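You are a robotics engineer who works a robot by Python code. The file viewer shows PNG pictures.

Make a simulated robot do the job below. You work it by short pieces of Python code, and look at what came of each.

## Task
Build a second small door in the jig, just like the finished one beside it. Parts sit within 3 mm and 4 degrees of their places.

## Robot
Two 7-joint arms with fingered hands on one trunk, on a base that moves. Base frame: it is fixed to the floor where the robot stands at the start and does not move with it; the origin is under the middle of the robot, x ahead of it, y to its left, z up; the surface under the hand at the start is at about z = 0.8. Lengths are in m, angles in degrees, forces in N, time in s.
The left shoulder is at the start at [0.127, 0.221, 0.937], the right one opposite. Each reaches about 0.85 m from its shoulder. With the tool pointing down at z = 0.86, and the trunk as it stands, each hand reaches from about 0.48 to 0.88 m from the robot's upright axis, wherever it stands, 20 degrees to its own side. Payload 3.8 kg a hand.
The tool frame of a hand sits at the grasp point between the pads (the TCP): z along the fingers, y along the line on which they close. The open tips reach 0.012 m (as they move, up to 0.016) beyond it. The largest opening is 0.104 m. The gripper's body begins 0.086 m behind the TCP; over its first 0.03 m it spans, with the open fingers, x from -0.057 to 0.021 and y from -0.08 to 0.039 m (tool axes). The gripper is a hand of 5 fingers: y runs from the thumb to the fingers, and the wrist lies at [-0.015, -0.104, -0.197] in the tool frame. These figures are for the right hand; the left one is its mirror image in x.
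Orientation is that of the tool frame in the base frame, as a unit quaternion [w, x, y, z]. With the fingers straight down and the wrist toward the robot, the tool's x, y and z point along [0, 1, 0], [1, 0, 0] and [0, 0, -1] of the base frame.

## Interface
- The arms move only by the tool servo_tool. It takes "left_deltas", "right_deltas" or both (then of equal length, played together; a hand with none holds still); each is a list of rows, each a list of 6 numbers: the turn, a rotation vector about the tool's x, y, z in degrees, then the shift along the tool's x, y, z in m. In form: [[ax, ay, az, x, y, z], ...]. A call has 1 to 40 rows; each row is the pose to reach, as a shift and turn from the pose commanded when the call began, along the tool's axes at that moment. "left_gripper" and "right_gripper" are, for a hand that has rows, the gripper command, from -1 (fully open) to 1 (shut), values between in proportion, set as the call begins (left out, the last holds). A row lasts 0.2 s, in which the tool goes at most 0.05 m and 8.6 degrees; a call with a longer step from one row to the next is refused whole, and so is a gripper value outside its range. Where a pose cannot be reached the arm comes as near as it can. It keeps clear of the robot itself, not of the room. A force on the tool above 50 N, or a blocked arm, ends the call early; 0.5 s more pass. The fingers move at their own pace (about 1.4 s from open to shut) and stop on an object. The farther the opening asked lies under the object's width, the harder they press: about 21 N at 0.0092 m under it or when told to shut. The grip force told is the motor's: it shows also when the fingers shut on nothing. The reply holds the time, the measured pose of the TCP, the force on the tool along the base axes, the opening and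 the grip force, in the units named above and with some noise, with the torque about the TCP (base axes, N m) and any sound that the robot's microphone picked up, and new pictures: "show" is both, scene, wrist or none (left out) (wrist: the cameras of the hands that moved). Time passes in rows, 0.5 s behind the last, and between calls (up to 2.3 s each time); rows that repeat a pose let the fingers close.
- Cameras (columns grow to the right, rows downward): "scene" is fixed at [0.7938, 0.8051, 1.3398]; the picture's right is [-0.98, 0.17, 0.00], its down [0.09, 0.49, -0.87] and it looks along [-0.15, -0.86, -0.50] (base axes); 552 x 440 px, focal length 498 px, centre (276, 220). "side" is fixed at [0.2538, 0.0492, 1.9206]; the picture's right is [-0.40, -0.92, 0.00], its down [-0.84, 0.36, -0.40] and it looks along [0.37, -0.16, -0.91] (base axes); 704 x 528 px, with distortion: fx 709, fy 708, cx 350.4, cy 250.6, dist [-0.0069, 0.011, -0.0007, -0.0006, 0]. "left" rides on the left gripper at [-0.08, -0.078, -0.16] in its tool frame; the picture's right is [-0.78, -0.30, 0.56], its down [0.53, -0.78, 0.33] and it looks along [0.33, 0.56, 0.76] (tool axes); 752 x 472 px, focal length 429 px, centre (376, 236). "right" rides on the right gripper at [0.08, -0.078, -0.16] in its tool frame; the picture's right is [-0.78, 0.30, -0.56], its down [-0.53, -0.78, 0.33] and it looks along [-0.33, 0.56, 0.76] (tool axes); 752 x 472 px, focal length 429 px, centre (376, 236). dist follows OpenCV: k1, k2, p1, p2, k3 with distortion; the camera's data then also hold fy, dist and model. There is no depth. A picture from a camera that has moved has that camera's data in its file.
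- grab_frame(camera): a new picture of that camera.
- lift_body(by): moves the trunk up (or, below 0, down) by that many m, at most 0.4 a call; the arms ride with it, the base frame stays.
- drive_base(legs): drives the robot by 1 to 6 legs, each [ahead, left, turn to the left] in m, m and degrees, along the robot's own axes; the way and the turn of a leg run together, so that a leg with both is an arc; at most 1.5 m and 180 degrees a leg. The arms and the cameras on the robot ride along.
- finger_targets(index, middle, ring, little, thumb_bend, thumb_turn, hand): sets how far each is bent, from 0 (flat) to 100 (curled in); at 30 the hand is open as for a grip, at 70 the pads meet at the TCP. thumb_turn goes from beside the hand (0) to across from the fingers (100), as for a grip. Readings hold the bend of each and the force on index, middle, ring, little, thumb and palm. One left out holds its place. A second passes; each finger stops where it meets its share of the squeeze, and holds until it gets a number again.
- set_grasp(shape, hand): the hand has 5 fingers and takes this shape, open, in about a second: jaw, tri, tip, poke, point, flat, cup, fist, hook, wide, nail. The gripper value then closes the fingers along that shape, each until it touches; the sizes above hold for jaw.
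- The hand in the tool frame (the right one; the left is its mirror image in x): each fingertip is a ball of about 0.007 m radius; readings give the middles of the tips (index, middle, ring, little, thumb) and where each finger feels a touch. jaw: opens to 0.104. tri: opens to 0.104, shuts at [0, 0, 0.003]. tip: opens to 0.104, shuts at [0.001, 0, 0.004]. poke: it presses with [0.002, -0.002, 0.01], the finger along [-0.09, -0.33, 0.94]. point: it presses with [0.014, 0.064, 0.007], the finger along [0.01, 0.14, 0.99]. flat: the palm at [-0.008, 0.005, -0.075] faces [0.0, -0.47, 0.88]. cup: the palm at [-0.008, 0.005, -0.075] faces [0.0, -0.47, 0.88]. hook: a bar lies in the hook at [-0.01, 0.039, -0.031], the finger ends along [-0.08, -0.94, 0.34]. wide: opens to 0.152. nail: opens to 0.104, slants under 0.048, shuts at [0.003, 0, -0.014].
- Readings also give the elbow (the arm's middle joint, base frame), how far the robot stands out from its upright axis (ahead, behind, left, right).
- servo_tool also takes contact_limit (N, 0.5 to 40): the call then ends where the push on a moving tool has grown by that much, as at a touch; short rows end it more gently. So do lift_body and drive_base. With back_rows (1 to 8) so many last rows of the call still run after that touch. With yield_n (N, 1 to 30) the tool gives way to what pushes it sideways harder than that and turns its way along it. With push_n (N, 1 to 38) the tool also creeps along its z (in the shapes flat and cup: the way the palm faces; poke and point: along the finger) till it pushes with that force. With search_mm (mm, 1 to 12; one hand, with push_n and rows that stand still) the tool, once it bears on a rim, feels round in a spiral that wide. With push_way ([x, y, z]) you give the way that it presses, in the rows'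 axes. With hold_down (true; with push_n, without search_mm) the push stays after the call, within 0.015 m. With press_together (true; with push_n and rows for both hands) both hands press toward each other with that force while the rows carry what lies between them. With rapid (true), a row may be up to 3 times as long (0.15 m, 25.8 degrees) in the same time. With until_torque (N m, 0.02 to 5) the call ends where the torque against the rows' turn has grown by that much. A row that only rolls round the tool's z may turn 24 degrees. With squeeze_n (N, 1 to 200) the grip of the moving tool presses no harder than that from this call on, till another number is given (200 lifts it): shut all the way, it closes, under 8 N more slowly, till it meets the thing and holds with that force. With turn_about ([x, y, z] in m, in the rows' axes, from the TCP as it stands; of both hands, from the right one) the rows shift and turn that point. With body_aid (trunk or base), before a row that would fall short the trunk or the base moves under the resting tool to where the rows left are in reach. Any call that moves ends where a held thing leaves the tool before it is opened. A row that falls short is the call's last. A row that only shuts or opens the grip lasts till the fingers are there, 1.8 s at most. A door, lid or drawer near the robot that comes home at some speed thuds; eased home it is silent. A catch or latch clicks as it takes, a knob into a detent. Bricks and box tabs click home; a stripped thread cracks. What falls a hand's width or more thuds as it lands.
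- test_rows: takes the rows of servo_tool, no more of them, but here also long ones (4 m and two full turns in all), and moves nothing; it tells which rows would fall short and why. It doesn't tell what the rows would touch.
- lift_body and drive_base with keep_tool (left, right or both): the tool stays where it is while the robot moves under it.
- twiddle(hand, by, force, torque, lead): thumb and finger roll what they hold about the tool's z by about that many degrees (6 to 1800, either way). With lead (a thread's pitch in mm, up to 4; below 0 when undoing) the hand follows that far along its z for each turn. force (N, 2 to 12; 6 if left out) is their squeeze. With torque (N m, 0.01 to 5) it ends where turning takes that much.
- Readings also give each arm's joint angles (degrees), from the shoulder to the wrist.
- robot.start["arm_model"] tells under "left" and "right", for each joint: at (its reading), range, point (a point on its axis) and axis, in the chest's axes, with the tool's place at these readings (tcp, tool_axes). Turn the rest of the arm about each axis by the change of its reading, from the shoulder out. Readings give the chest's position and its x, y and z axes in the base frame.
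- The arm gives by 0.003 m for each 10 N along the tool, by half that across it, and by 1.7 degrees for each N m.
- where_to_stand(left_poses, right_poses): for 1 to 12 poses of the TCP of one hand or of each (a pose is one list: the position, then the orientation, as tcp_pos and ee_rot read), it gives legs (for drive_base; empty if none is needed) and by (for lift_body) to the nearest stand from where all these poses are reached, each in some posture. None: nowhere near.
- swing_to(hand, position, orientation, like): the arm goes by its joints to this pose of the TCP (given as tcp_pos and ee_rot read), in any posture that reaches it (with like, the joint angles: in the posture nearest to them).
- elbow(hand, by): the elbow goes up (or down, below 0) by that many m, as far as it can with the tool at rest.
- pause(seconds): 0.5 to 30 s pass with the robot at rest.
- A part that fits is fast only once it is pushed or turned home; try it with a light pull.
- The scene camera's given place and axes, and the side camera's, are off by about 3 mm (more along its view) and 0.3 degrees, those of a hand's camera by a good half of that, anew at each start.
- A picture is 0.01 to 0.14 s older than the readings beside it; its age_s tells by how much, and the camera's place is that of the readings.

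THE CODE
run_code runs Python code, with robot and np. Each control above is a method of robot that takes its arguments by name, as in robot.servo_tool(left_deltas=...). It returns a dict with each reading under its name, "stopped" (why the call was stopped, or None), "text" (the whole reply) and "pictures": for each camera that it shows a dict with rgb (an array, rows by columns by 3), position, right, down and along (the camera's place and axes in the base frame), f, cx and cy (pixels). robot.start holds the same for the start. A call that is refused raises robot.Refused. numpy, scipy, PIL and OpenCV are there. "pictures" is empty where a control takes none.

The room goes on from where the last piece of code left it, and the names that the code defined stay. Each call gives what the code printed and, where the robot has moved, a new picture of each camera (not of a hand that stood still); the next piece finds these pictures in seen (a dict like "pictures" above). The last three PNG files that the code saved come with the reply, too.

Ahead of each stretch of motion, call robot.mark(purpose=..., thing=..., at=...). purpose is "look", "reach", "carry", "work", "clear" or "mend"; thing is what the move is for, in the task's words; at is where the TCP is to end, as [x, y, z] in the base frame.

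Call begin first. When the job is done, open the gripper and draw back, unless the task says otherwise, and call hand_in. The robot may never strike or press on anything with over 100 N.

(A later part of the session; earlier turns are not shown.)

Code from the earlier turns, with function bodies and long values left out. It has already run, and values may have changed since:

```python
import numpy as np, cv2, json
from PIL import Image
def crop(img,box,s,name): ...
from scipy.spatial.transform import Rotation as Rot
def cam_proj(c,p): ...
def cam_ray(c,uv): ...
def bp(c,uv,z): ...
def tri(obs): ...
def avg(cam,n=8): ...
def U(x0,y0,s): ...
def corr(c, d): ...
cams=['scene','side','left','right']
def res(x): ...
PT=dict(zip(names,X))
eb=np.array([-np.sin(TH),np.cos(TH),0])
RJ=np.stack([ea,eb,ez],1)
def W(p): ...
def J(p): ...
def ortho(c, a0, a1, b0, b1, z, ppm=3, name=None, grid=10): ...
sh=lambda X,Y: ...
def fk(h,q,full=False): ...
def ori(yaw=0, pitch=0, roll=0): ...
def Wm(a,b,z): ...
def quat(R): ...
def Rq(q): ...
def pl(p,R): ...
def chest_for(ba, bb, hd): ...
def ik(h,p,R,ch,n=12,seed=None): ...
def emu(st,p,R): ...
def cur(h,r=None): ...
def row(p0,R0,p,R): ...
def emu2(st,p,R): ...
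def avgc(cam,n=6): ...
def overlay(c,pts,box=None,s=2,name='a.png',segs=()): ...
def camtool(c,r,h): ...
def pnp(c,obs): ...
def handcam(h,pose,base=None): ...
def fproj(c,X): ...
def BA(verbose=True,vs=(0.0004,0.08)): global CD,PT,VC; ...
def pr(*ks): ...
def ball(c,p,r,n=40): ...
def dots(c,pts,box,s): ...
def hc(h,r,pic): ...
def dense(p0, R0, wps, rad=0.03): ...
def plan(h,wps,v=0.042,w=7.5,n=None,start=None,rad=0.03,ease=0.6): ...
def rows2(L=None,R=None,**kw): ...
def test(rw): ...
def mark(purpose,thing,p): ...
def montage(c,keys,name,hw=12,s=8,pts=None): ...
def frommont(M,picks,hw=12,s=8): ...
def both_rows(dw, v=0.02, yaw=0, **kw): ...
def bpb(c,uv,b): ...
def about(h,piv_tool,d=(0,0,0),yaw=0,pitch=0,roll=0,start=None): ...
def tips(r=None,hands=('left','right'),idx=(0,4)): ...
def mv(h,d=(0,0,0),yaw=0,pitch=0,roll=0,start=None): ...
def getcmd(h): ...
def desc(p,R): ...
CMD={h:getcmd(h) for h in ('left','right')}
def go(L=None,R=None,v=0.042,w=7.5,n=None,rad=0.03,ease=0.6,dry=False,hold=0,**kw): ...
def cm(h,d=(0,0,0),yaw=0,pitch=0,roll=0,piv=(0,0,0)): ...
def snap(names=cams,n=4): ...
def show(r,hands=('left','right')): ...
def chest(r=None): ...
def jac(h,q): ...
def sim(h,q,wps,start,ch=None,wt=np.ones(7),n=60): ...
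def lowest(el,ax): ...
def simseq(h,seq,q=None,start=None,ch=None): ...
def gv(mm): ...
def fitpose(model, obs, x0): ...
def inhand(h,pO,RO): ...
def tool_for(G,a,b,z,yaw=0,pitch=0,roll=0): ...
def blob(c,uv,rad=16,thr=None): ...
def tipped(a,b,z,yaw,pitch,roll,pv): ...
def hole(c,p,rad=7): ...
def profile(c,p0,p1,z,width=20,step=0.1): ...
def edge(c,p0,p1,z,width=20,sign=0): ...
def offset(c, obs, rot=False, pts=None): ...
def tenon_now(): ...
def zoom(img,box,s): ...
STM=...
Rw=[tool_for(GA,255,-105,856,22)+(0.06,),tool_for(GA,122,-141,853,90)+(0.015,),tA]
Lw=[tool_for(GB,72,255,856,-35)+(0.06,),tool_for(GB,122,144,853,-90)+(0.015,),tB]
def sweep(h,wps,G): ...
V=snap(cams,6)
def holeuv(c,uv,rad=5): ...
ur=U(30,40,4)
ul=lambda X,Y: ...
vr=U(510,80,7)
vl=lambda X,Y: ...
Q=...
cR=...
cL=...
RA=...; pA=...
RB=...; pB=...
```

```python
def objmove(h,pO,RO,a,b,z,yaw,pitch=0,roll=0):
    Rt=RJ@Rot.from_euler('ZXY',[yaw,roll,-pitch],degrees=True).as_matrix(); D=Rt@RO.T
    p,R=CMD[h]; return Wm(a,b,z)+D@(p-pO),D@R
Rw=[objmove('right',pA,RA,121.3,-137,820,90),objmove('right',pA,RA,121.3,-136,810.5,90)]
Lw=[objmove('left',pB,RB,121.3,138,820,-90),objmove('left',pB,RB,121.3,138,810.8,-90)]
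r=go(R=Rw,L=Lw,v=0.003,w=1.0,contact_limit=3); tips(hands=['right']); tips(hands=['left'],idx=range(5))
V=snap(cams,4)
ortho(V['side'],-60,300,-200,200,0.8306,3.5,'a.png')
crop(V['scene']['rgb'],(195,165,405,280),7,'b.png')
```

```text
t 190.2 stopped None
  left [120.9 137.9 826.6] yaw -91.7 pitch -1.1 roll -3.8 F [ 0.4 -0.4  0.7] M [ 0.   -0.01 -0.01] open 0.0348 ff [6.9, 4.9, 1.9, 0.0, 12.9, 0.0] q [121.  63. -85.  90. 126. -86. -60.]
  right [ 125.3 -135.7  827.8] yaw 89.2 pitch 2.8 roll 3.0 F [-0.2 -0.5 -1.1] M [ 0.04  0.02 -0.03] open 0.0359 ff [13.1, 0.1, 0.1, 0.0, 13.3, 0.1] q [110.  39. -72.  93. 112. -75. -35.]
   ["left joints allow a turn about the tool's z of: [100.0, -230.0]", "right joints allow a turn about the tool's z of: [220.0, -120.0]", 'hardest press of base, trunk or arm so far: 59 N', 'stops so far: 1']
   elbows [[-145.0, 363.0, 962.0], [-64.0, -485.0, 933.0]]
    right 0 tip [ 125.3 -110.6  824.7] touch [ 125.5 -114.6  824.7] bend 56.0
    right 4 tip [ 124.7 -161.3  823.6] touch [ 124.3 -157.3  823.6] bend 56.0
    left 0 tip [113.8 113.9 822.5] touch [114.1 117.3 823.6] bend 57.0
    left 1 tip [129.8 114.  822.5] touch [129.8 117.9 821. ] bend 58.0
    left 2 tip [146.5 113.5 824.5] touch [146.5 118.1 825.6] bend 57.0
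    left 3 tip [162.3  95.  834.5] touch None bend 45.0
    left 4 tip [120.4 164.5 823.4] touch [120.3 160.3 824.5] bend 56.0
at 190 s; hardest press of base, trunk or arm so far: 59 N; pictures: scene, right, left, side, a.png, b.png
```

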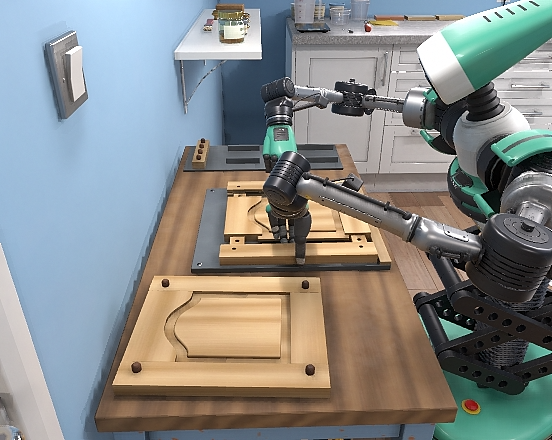

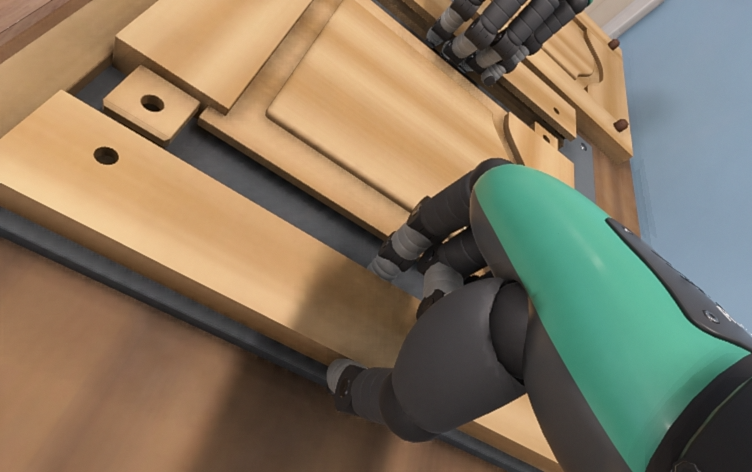

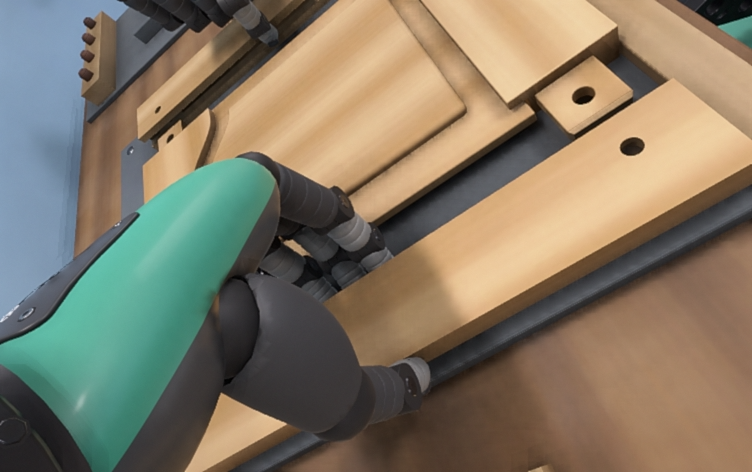

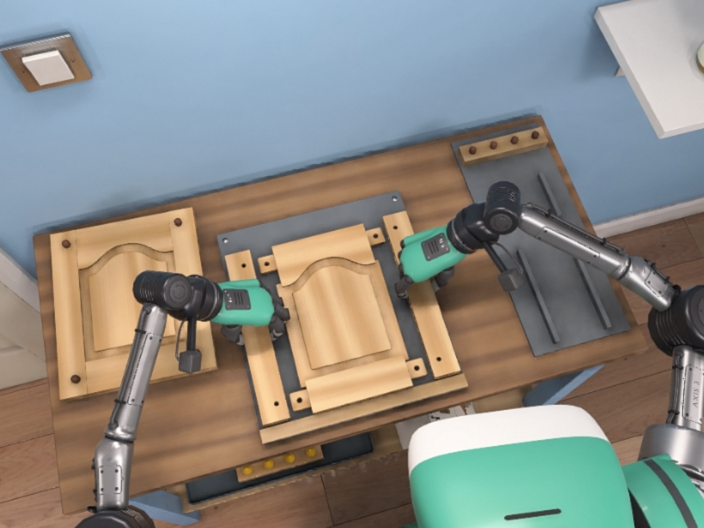

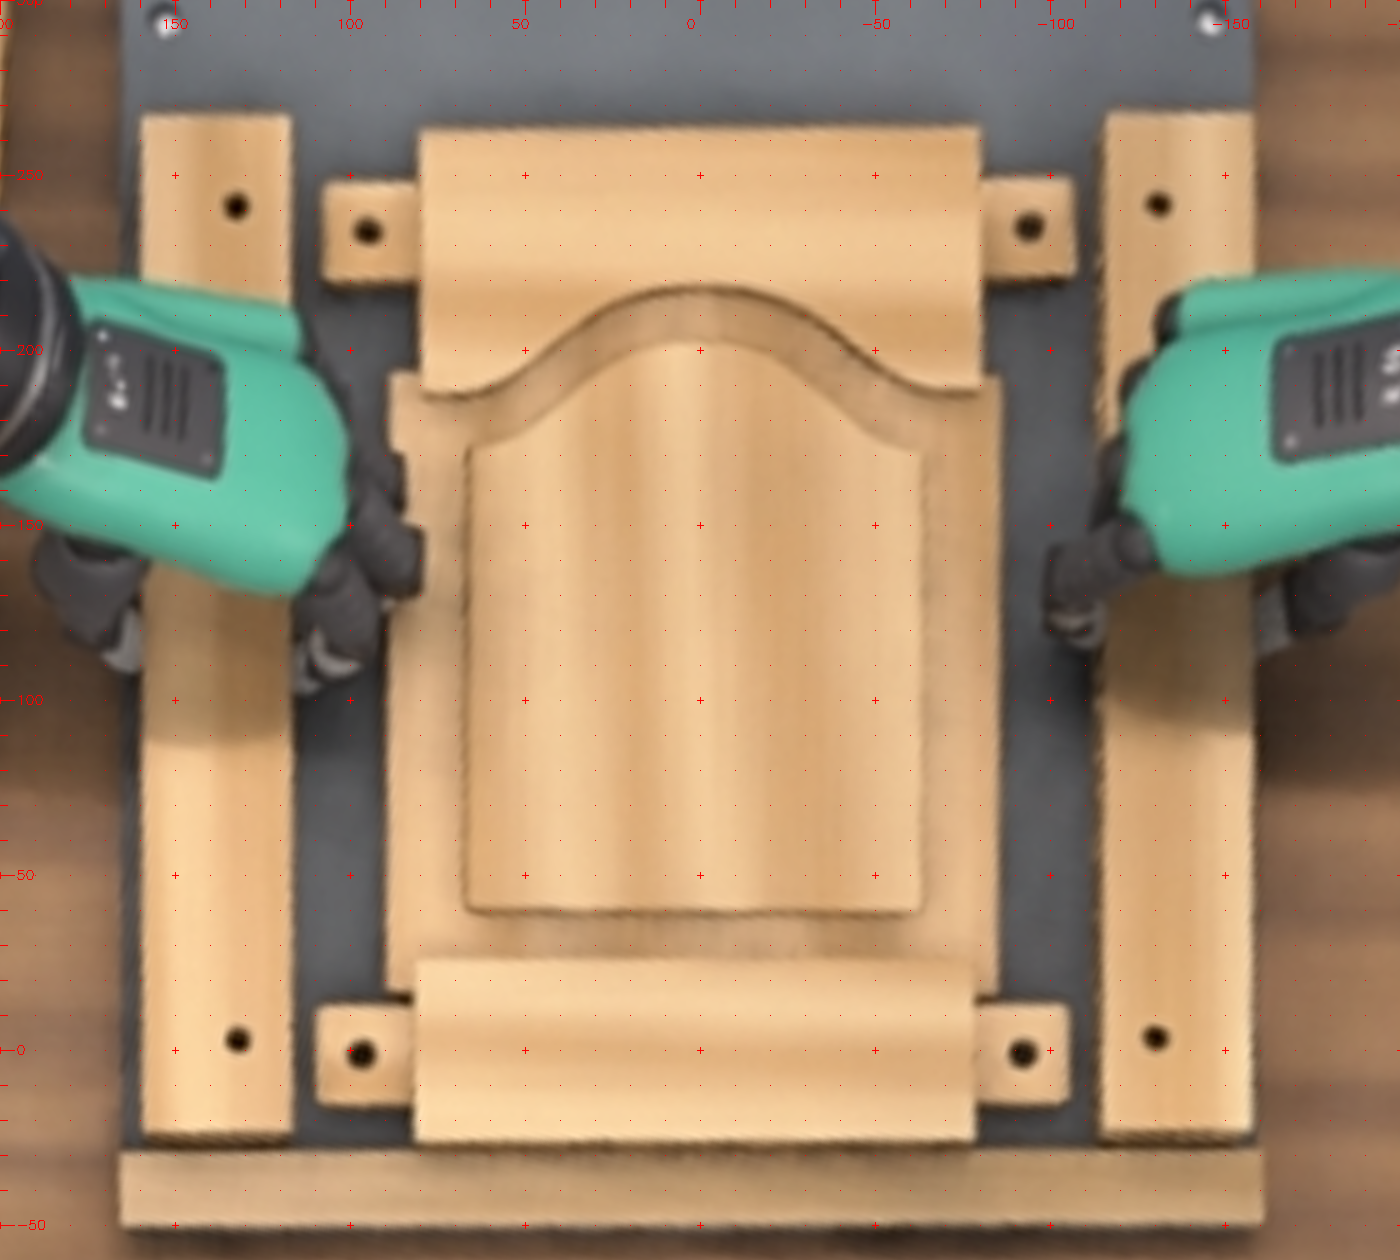

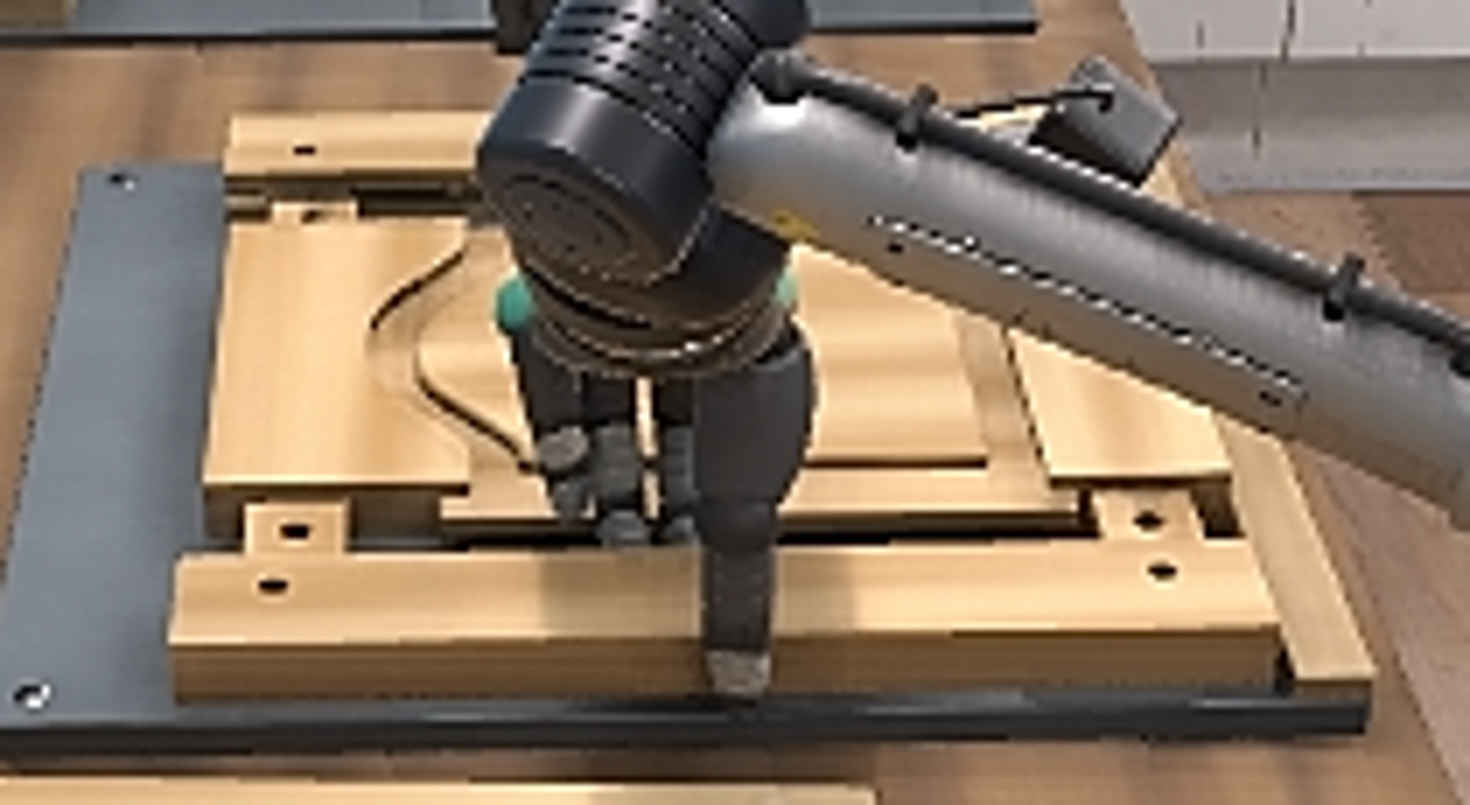

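```python
mark('work','stiles',Wm(121,-124,826))
Rw=[cm('right',(-1.5,1,-1.8),0.1)+(0.001,),cm('right',(-4.8,3,-1.8),0.2)+(0.002,),cm('right',(-4.8,11.3,-1.8),0.2)]
Lw=[cm('left',(-1.5,-1,-0.5),-0.1)+(0.001,),cm('left',(-4.3,-3,-0.5),-0.2)+(0.002,),cm('left',(-4.3,-10,-0.5),-0.2)]
r=go(R=Rw,L=Lw,v=0.002,w=1.0,contact_limit=6); tips(hands=['right']); tips(hands=['left'],idx=range(5))
V=snap(cams,4)
ortho(V['side'],-60,300,-200,200,0.8306,3.5,'a.png')
crop(V['scene']['rgb'],(195,165,405,280),7,'b.png')
```

```text
t 192.8 stopped None
  left [117.1 128.2 825.9] yaw -92.1 pitch -0.9 roll -4.2 F [2.  2.4 1.8] M [-0.11 -0.02 -0.02] open 0.0345 ff [7.0, 9.7, 2.0, 0.1, 13.6, 0.1] q [120.  62. -85.  91. 127. -86. -59.]
  right [ 121.1 -124.7  827.3] yaw 89.2 pitch 2.6 roll 3.0 F [ 1.  -1.7  2.3] M [-0.03  0.02  0.04] open 0.0348 ff [11.8, 0.0, 0.0, 0.1, 14.2, 0.0] q [110.  38. -72.  94. 112. -74. -33.]
   ["left joints allow a turn about the tool's z of: [110.0, -230.0]", "right joints allow a turn about the tool's z of: [220.0, -120.0]", 'hardest press of base, trunk or arm so far: 59 N', 'stops so far: 1']
   elbows [[-146.0, 362.0, 959.0], [-63.0, -479.0, 932.0]]
    right 0 tip [ 120.7 -101.9  824.9] touch [ 121.6 -105.2  825.6] bend 57.0
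    right 4 tip [ 122.6 -152.6  822.7] touch [ 121.3 -147.6  823.6] bend 56.0
    left 0 tip [110.4 105.7 822.4] touch [111.  109.2 823.7] bend 57.0
    left 1 tip [126.9 104.8 821.4] touch [127.4 108.8 821.1] bend 58.0
    left 2 tip [144.1 103.4 823.5] touch [143.6 107.9 826.1] bend 57.0
    left 3 tip [158.2  85.  833.6] touch None bend 45.0
    left 4 tip [118.4 155.2 823.4] touch [118.  149.8 823.3] bend 56.0
at 193 s; hardest press of base, trunk or arm so far: 59 N; pictures: scene, right, left, side, a.png, b.png
```

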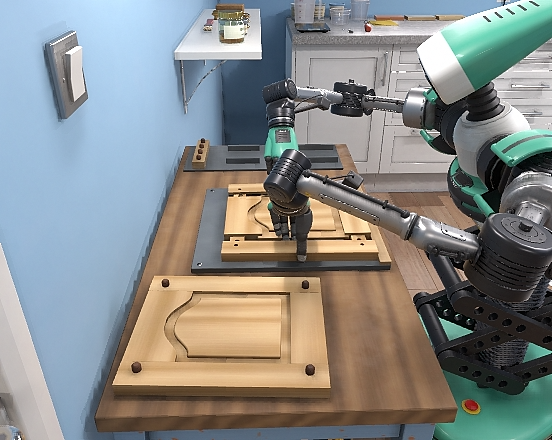

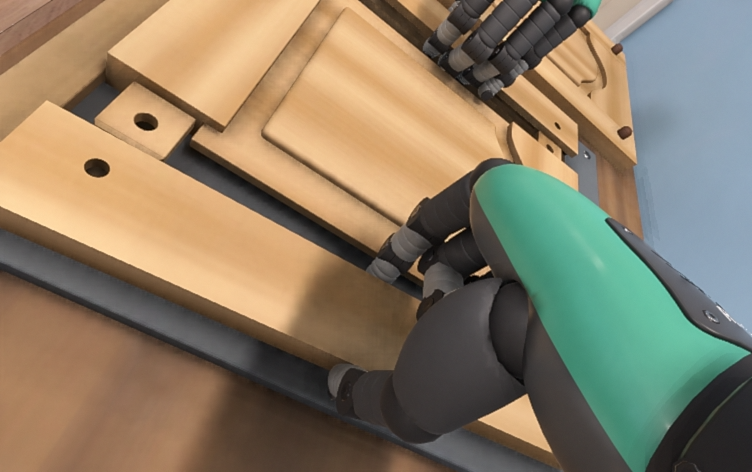

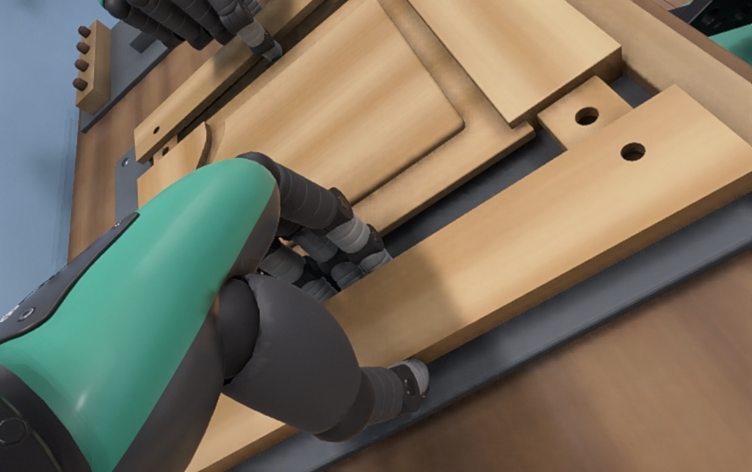

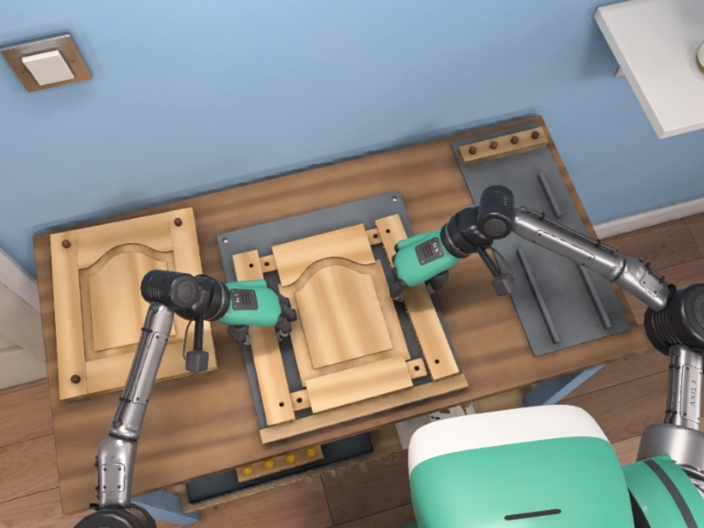

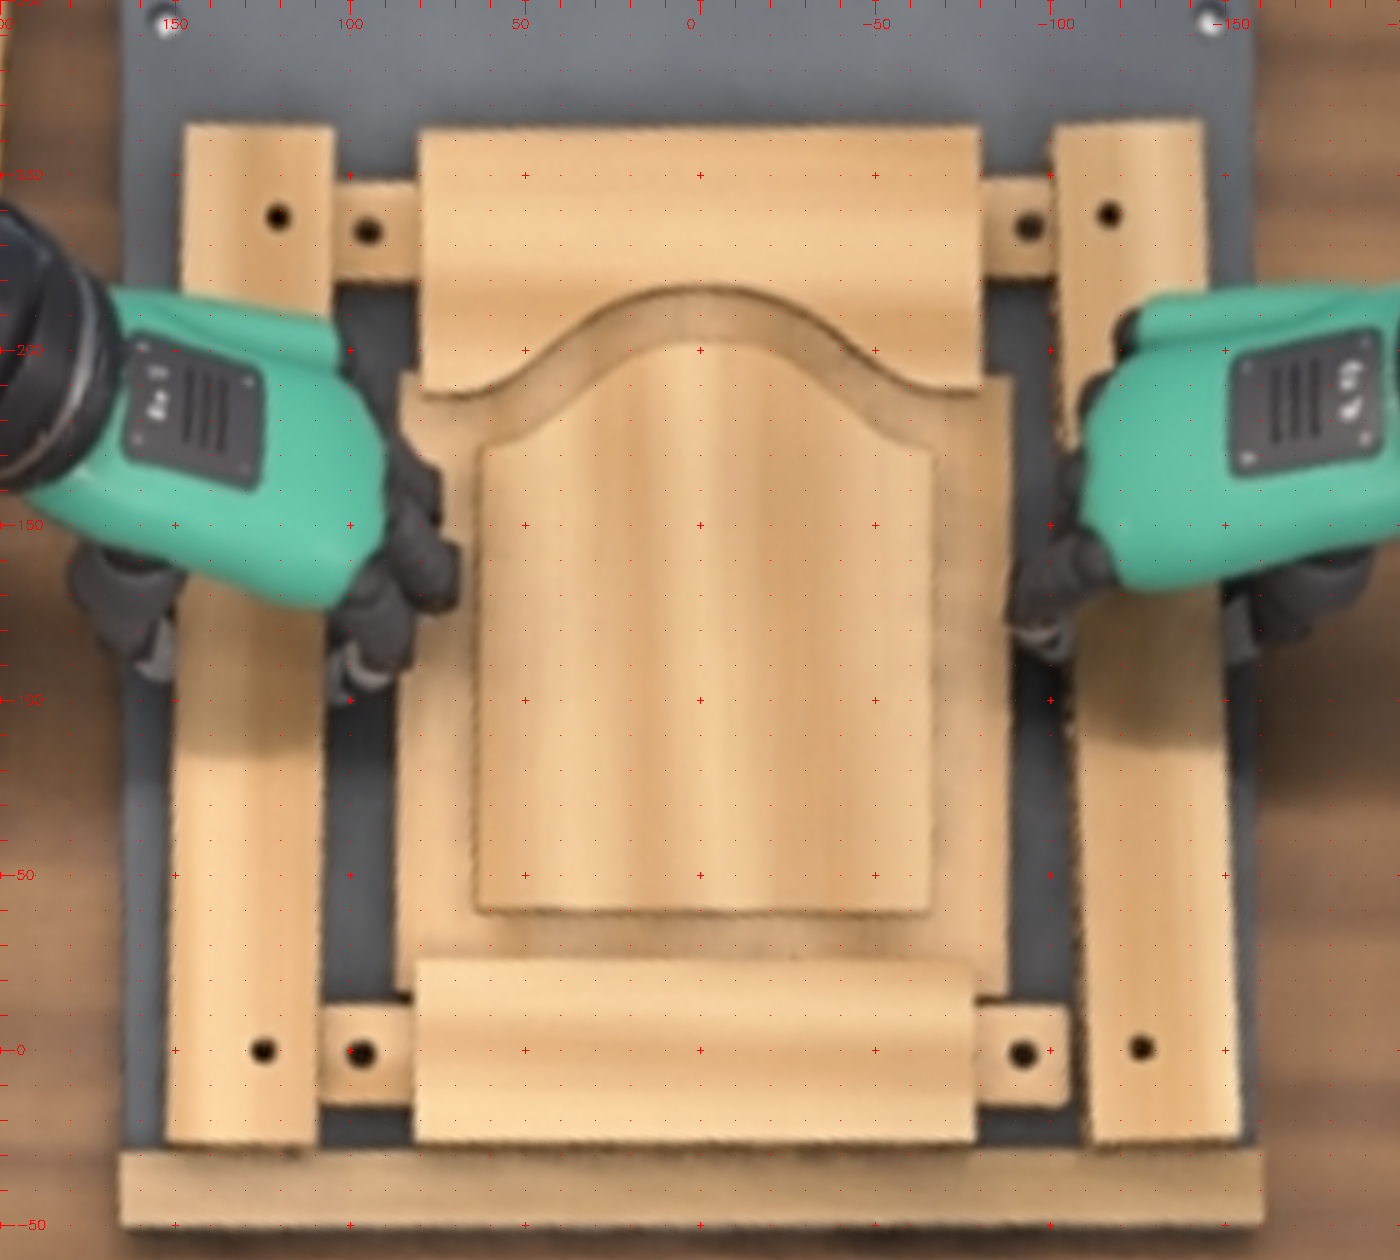

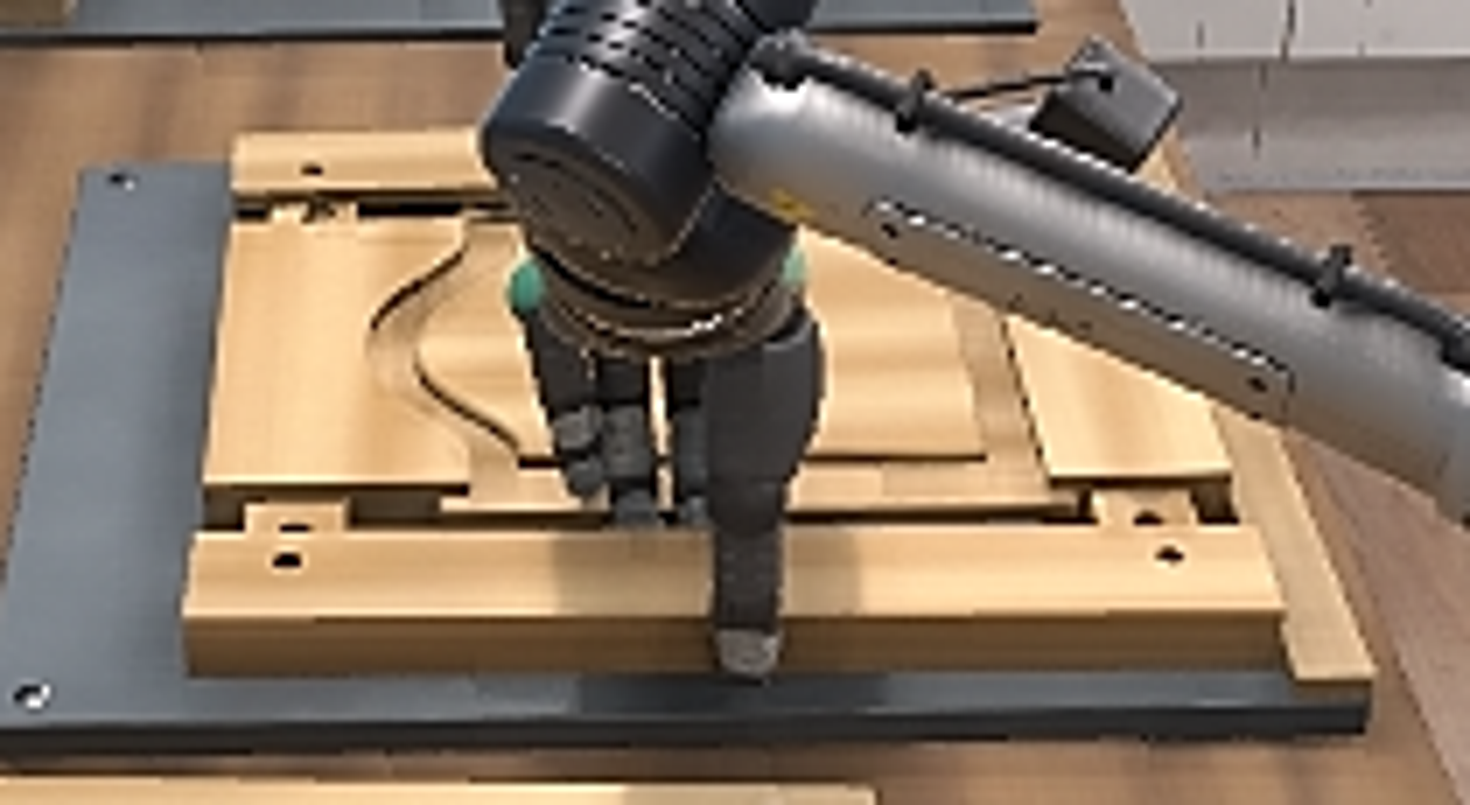

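```python
r=go(R=[cm('right',(0.3,1.2,0.8),-2.2)],L=[cm('left',(0.3,0,0.5),1.2)],n=4); tips(hands=['right']); tips(hands=['left'],idx=range(5))
V=snap(['side'],4)
ortho(V['side'],-60,300,-200,200,0.8306,3.5,'a.png');
```

```text
t 193.9 stopped None
  left [117.4 128.4 825.9] yaw -90.9 pitch -0.9 roll -4.2 F [-0.1 -0.1  0.6] M [-0.08 -0.03 -0.04] open 0.0348 ff [7.7, 7.0, 2.1, 0.0, 13.0, 0.0] q [120.  63. -85.  92. 126. -85. -58.]
  right [ 121.9 -121.8  828.3] yaw 87.5 pitch 2.9 roll 2.8 F [ 0.4 -1.2  1.4] M [-0.06  0.    0.15] open 0.0356 ff [13.3, 0.1, 0.0, 0.0, 14.1, 0.0] q [110.  38. -72.  95. 111. -73. -31.]
   ["left joints allow a turn about the tool's z of: [110.0, -230.0]", "right joints allow a turn about the tool's z of: [220.0, -120.0]", 'hardest press of base, trunk or arm so far: 59 N', 'stops so far: 1']
   elbows [[-147.0, 367.0, 957.0], [-61.0, -482.0, 929.0]]
    right 0 tip [124.  -98.3 825.8] touch [ 123.7 -102.2  825.9] bend 57.0
    right 4 tip [ 122.6 -149.7  823.6] touch [ 121.7 -143.9  823.7] bend 57.0
    left 0 tip [111.4 104.1 822. ] touch [112.  108.2 822.9] bend 57.0
    left 1 tip [126.2 105.1 822.6] touch [126.8 108.7 820.4] bend 58.0
    left 2 tip [145.  104.1 823.5] touch [144.4 108.4 826.2] bend 57.0
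    left 3 tip [159.5  86.  833.6] touch None bend 45.0
    left 4 tip [118.2 155.4 823.4] touch [118.2 150.2 823.2] bend 56.0
at 194 s; hardest press of base, trunk or arm so far: 59 N; pictures: scene, right, side, a.png
```

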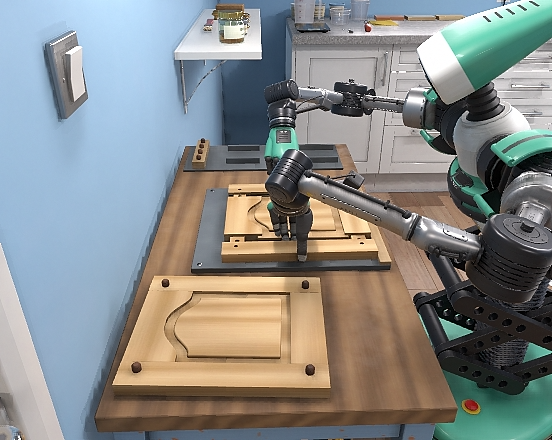

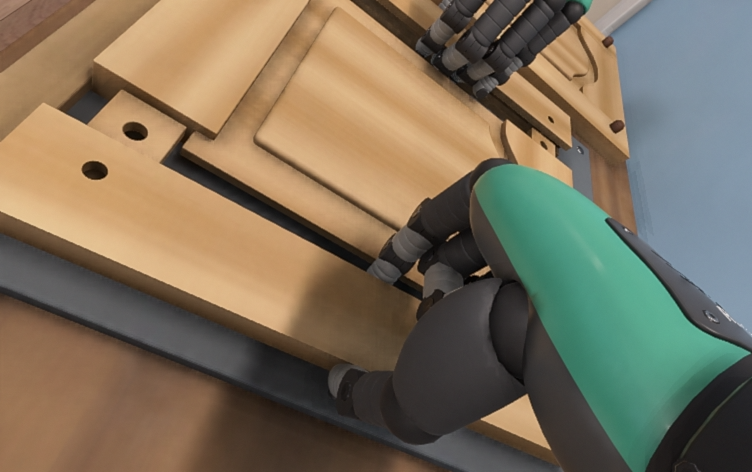

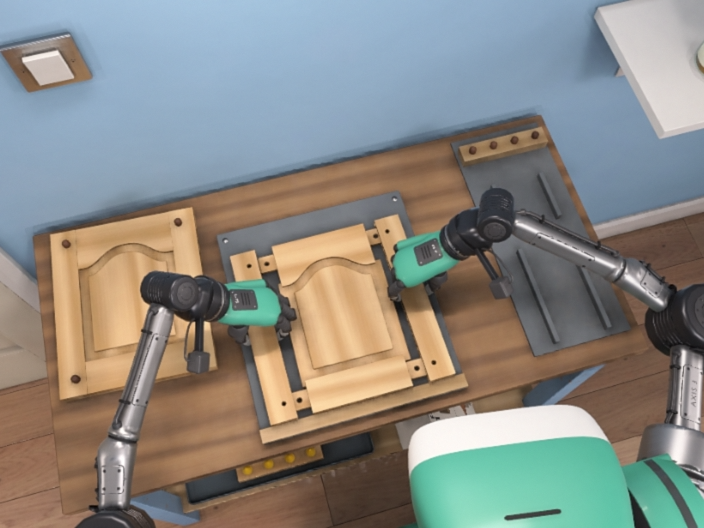

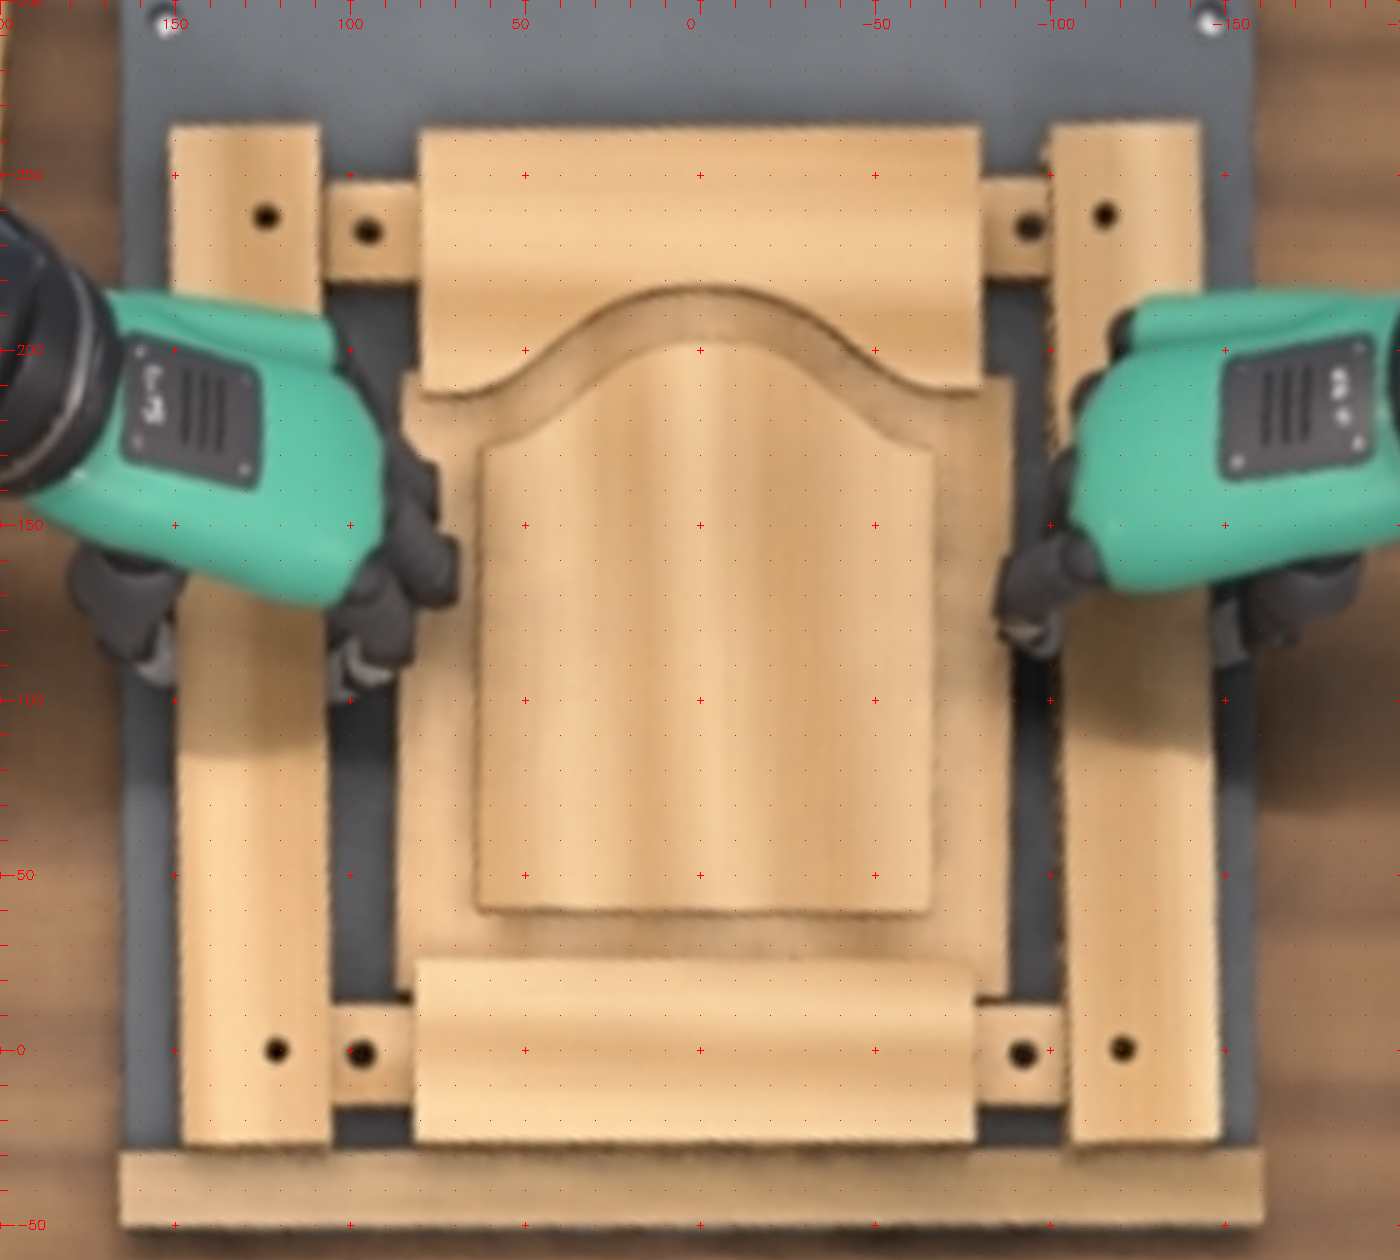

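```python
pt=(0,-0.030,0.003)
def tiltw(h,d,ang,piv,dyaw=0):
    # pitch the hand about its own x (fingers up), about a tool point
    p,R=CMD[h]; c=p+R@np.array(piv); ax=np.cross(R[:,1],[0,0,1.]); ax/=np.linalg.norm(ax)
    Q=Rot.from_rotvec([0,0,np.radians(dyaw)]).as_matrix()@Rot.from_rotvec(ax*np.radians(ang)).as_matrix()
    return c+Q@(p-c)+RJ@np.array(d)/1000,Q@R
Lw=[tiltw('left',(0,3.5,0),1,pt)+(0.001,),tiltw('left',(0,4,0),5,pt)+(0.002,),tiltw('left',(0,4,-0.5),16,pt)]
Rw=[tiltw('right',(0,-2.5,0),1,pt)+(0.001,),tiltw('right',(0,-3,0),4,pt)+(0.002,),tiltw('right',(0,-3,0),12,pt,2)]
print(desc(*Lw[-1]),desc(*Rw[-1]))
simseq('right',[('t',Rw),('p',[(Rw[-1][0]+0.035*eb,None)][:1] and [(Rw[-1][0]+0.035*eb,Rw[-1][1])])]); simseq('left',[('t',Lw),('p',[(Lw[-1][0]-0.035*eb,Lw[-1][1])])])
r=go(R=Rw,L=Lw,v=0.003,w=4,left_gripper=gv(47),right_gripper=gv(48)); tips(hands=['right']); tips(hands=['left'],idx=range(5))
V=snap(['side'],4)
ortho(V['side'],-60,300,-200,200,0.8306,3.5,'a.png');
```

```text
[117.2 133.9 834.1] yaw -91.87 pitch 15.08 roll -3.92 [ 119.6 -126.9  832.8] yaw 89.77 pitch 14.92 roll 2.74
t        [103.  43. -66.  97. 118. -67. -40.] elbow [ -82. -504.  906.] lowest 838 at a=-82 b=-504 margin 43 err 0.0
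p        [104.  38. -68.  95. 115. -65. -37.] elbow [ -67. -483.  908.] lowest 838 at a=-81 b=-503 margin 46 err 0.0
t        [115.  67. -82.  88. 140. -83. -68.] elbow [-164.  376.  945.] lowest 883 at a=-164 b=376 margin 24 err 0.0
p        [115.  65. -82.  91. 139. -79. -64.] elbow [-154.  370.  946.] lowest 883 at a=-164 b=376 margin 24 err 0.0
t 195.8 stopped None
  left [116.7 134.1 833. ] yaw -91.8 pitch 15.1 roll -3.9 F [0.  0.5 0.2] M [-0.02  0.03  0.  ] open 0.0468 ff [0.0, 0.0, 0.0, 0.1, 0.1, 0.0] q [114.  67. -80.  88. 139. -83. -67.]
  right [ 118.8 -126.5  832.8] yaw 89.7 pitch 14.8 roll 2.8 F [ 0.7  0.7 -0.3] M [-0.02 -0.01  0.  ] open 0.0492 ff [0.0, 0.0, 0.0, 0.1, 0.0, 0.0] q [103.  43. -66.  97. 117. -67. -40.]
   ["left joints allow a turn about the tool's z of: [100.0, -240.0]", "right joints allow a turn about the tool's z of: [230.0, -130.0]", 'hardest press of base, trunk or arm so far: 59 N', 'stops so far: 1']
   elbows [[-164.0, 377.0, 946.0], [-81.0, -503.0, 904.0]]
    right 0 tip [119.7 -94.6 836.5] touch None bend 51.0
    right 4 tip [ 117.7 -157.   822. ] touch None bend 50.0
    left 0 tip [110.4 104.6 837.9] touch None bend 52.0
    left 1 tip [127.2 102.1 836.8] touch None bend 52.0
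    left 2 tip [144.  103.6 839.2] touch None bend 52.0
    left 3 tip [159.3  99.2 852.1] touch None bend 48.0
    left 4 tip [116.5 164.1 822.2] touch None bend 53.0
at 196 s; hardest press of base, trunk or arm so far: 59 N; pictures: scene, right, left, side, a.png
```

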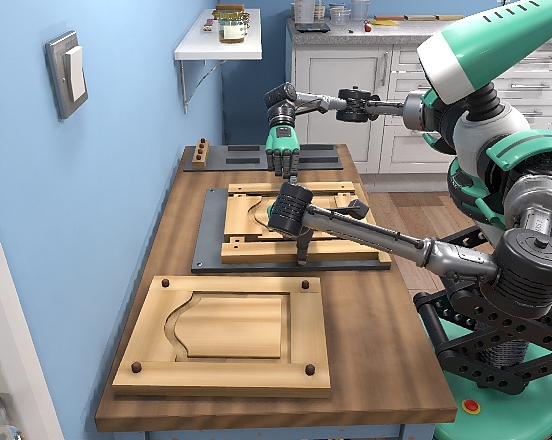

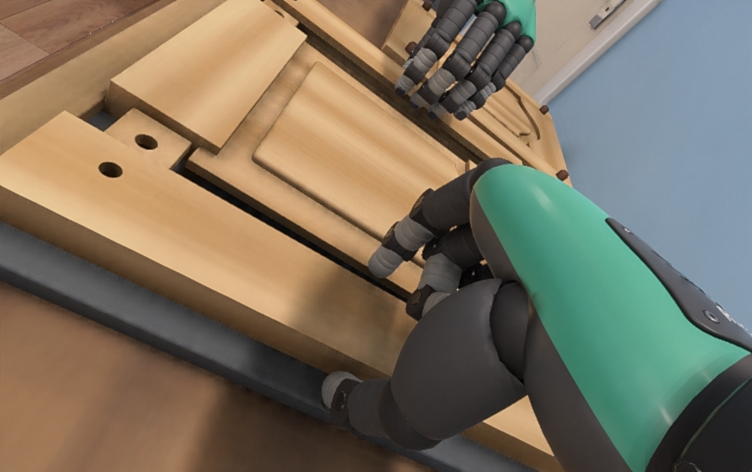

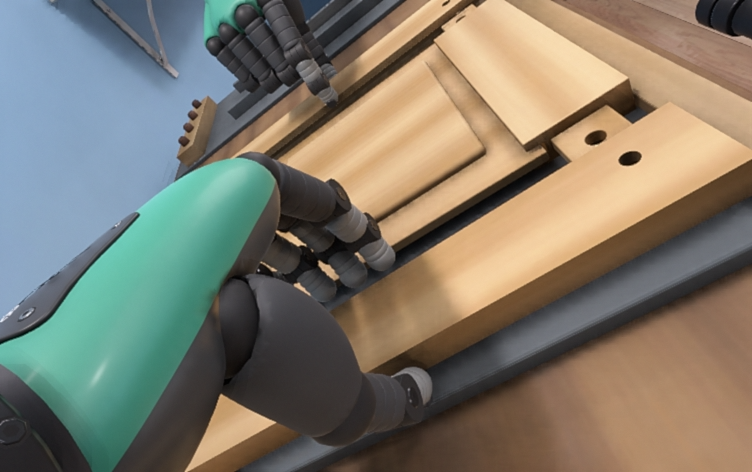

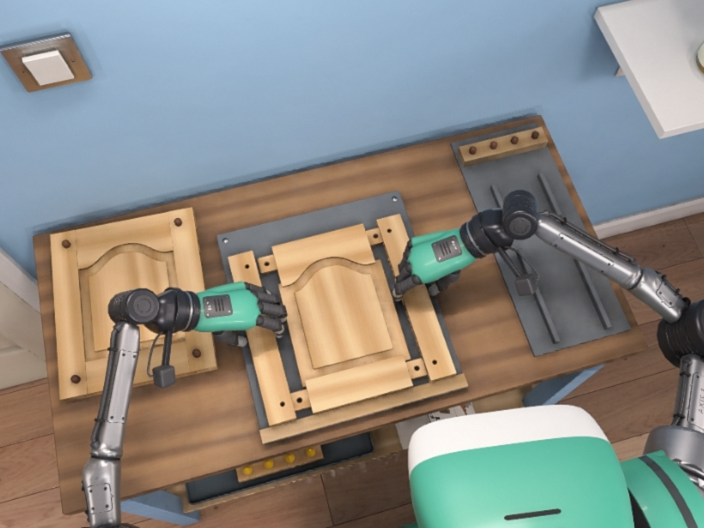

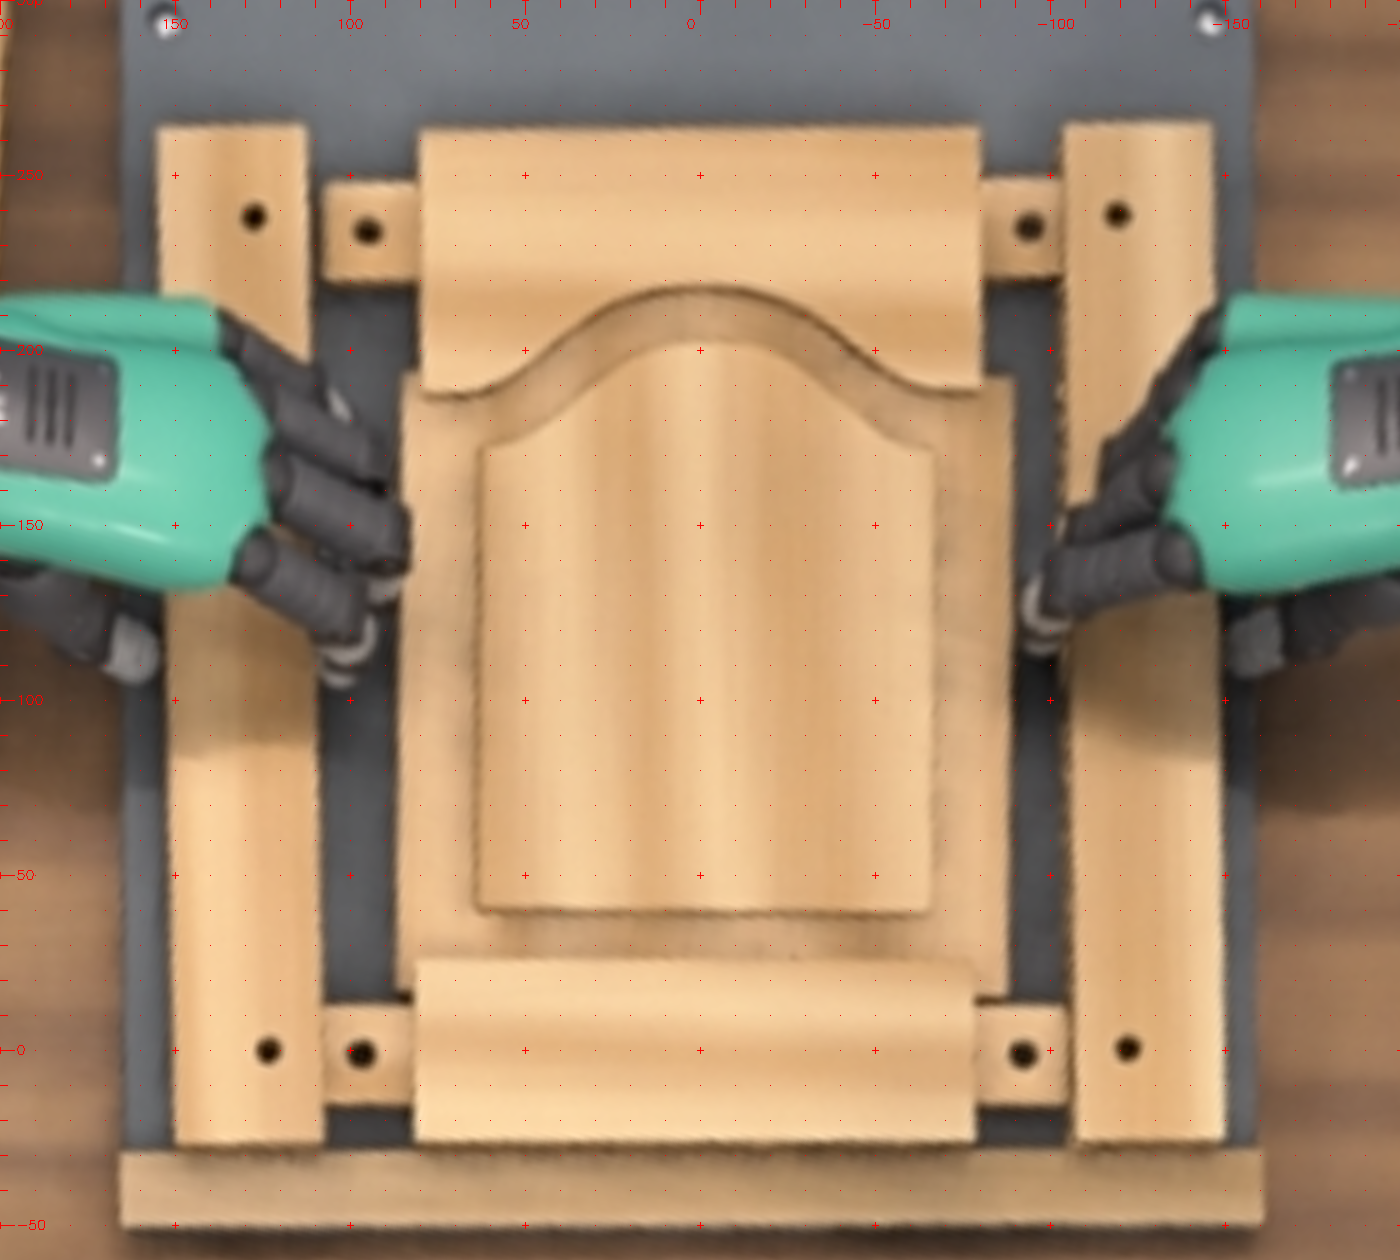

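```python
r=go(R=[tiltw('right',(0,15,0.3),2,pt)],L=[tiltw('left',(0,-17,0),2,pt)],v=0.003,contact_limit=8); tips(hands=['right']); tips(hands=['left'],idx=[0,4])
V=snap(['side'],4)
ortho(V['side'],-60,300,-200,200,0.8306,3.5,'a.png');
```

```text
t 198.0 stopped None
  left [115.6 116.3 833. ] yaw -91.9 pitch 17.2 roll -4.1 F [0.  0.  1.3] M [0.02 0.01 0.  ] open 0.0468 ff [0.1, 0.0, 0.1, 0.0, 0.5, 0.0] q [115.  67. -83.  90. 142. -80. -67.]
  right [ 118.  -112.8  834.6] yaw 90.0 pitch 16.9 roll 2.8 F [ 0.2 -0.4 -0.7] M [-0.02  0.05  0.04] open 0.0489 ff [0.0, 0.1, 0.0, 0.1, 0.5, 0.0] q [102.  42. -65.  97. 117. -65. -39.]
   ["left joints allow a turn about the tool's z of: [100.0, -240.0]", "right joints allow a turn about the tool's z of: [230.0, -130.0]", 'hardest press of base, trunk or arm so far: 59 N', 'stops so far: 1']
   elbows [[-163.0, 378.0, 945.0], [-76.0, -495.0, 900.0]]
    right 0 tip [118.8 -81.1 839.5] touch None bend 51.0
    right 4 tip [ 117.3 -142.3  823.2] touch [ 116.8 -134.6  822.2] bend 51.0
    left 0 tip [109.3  87.  839. ] touch None bend 52.0
    left 4 tip [115.8 145.1 821.2] touch [116.2 139.  821.2] bend 51.0
at 198 s; hardest press of base, trunk or arm so far: 59 N; pictures: scene, right, left, side, a.png
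```

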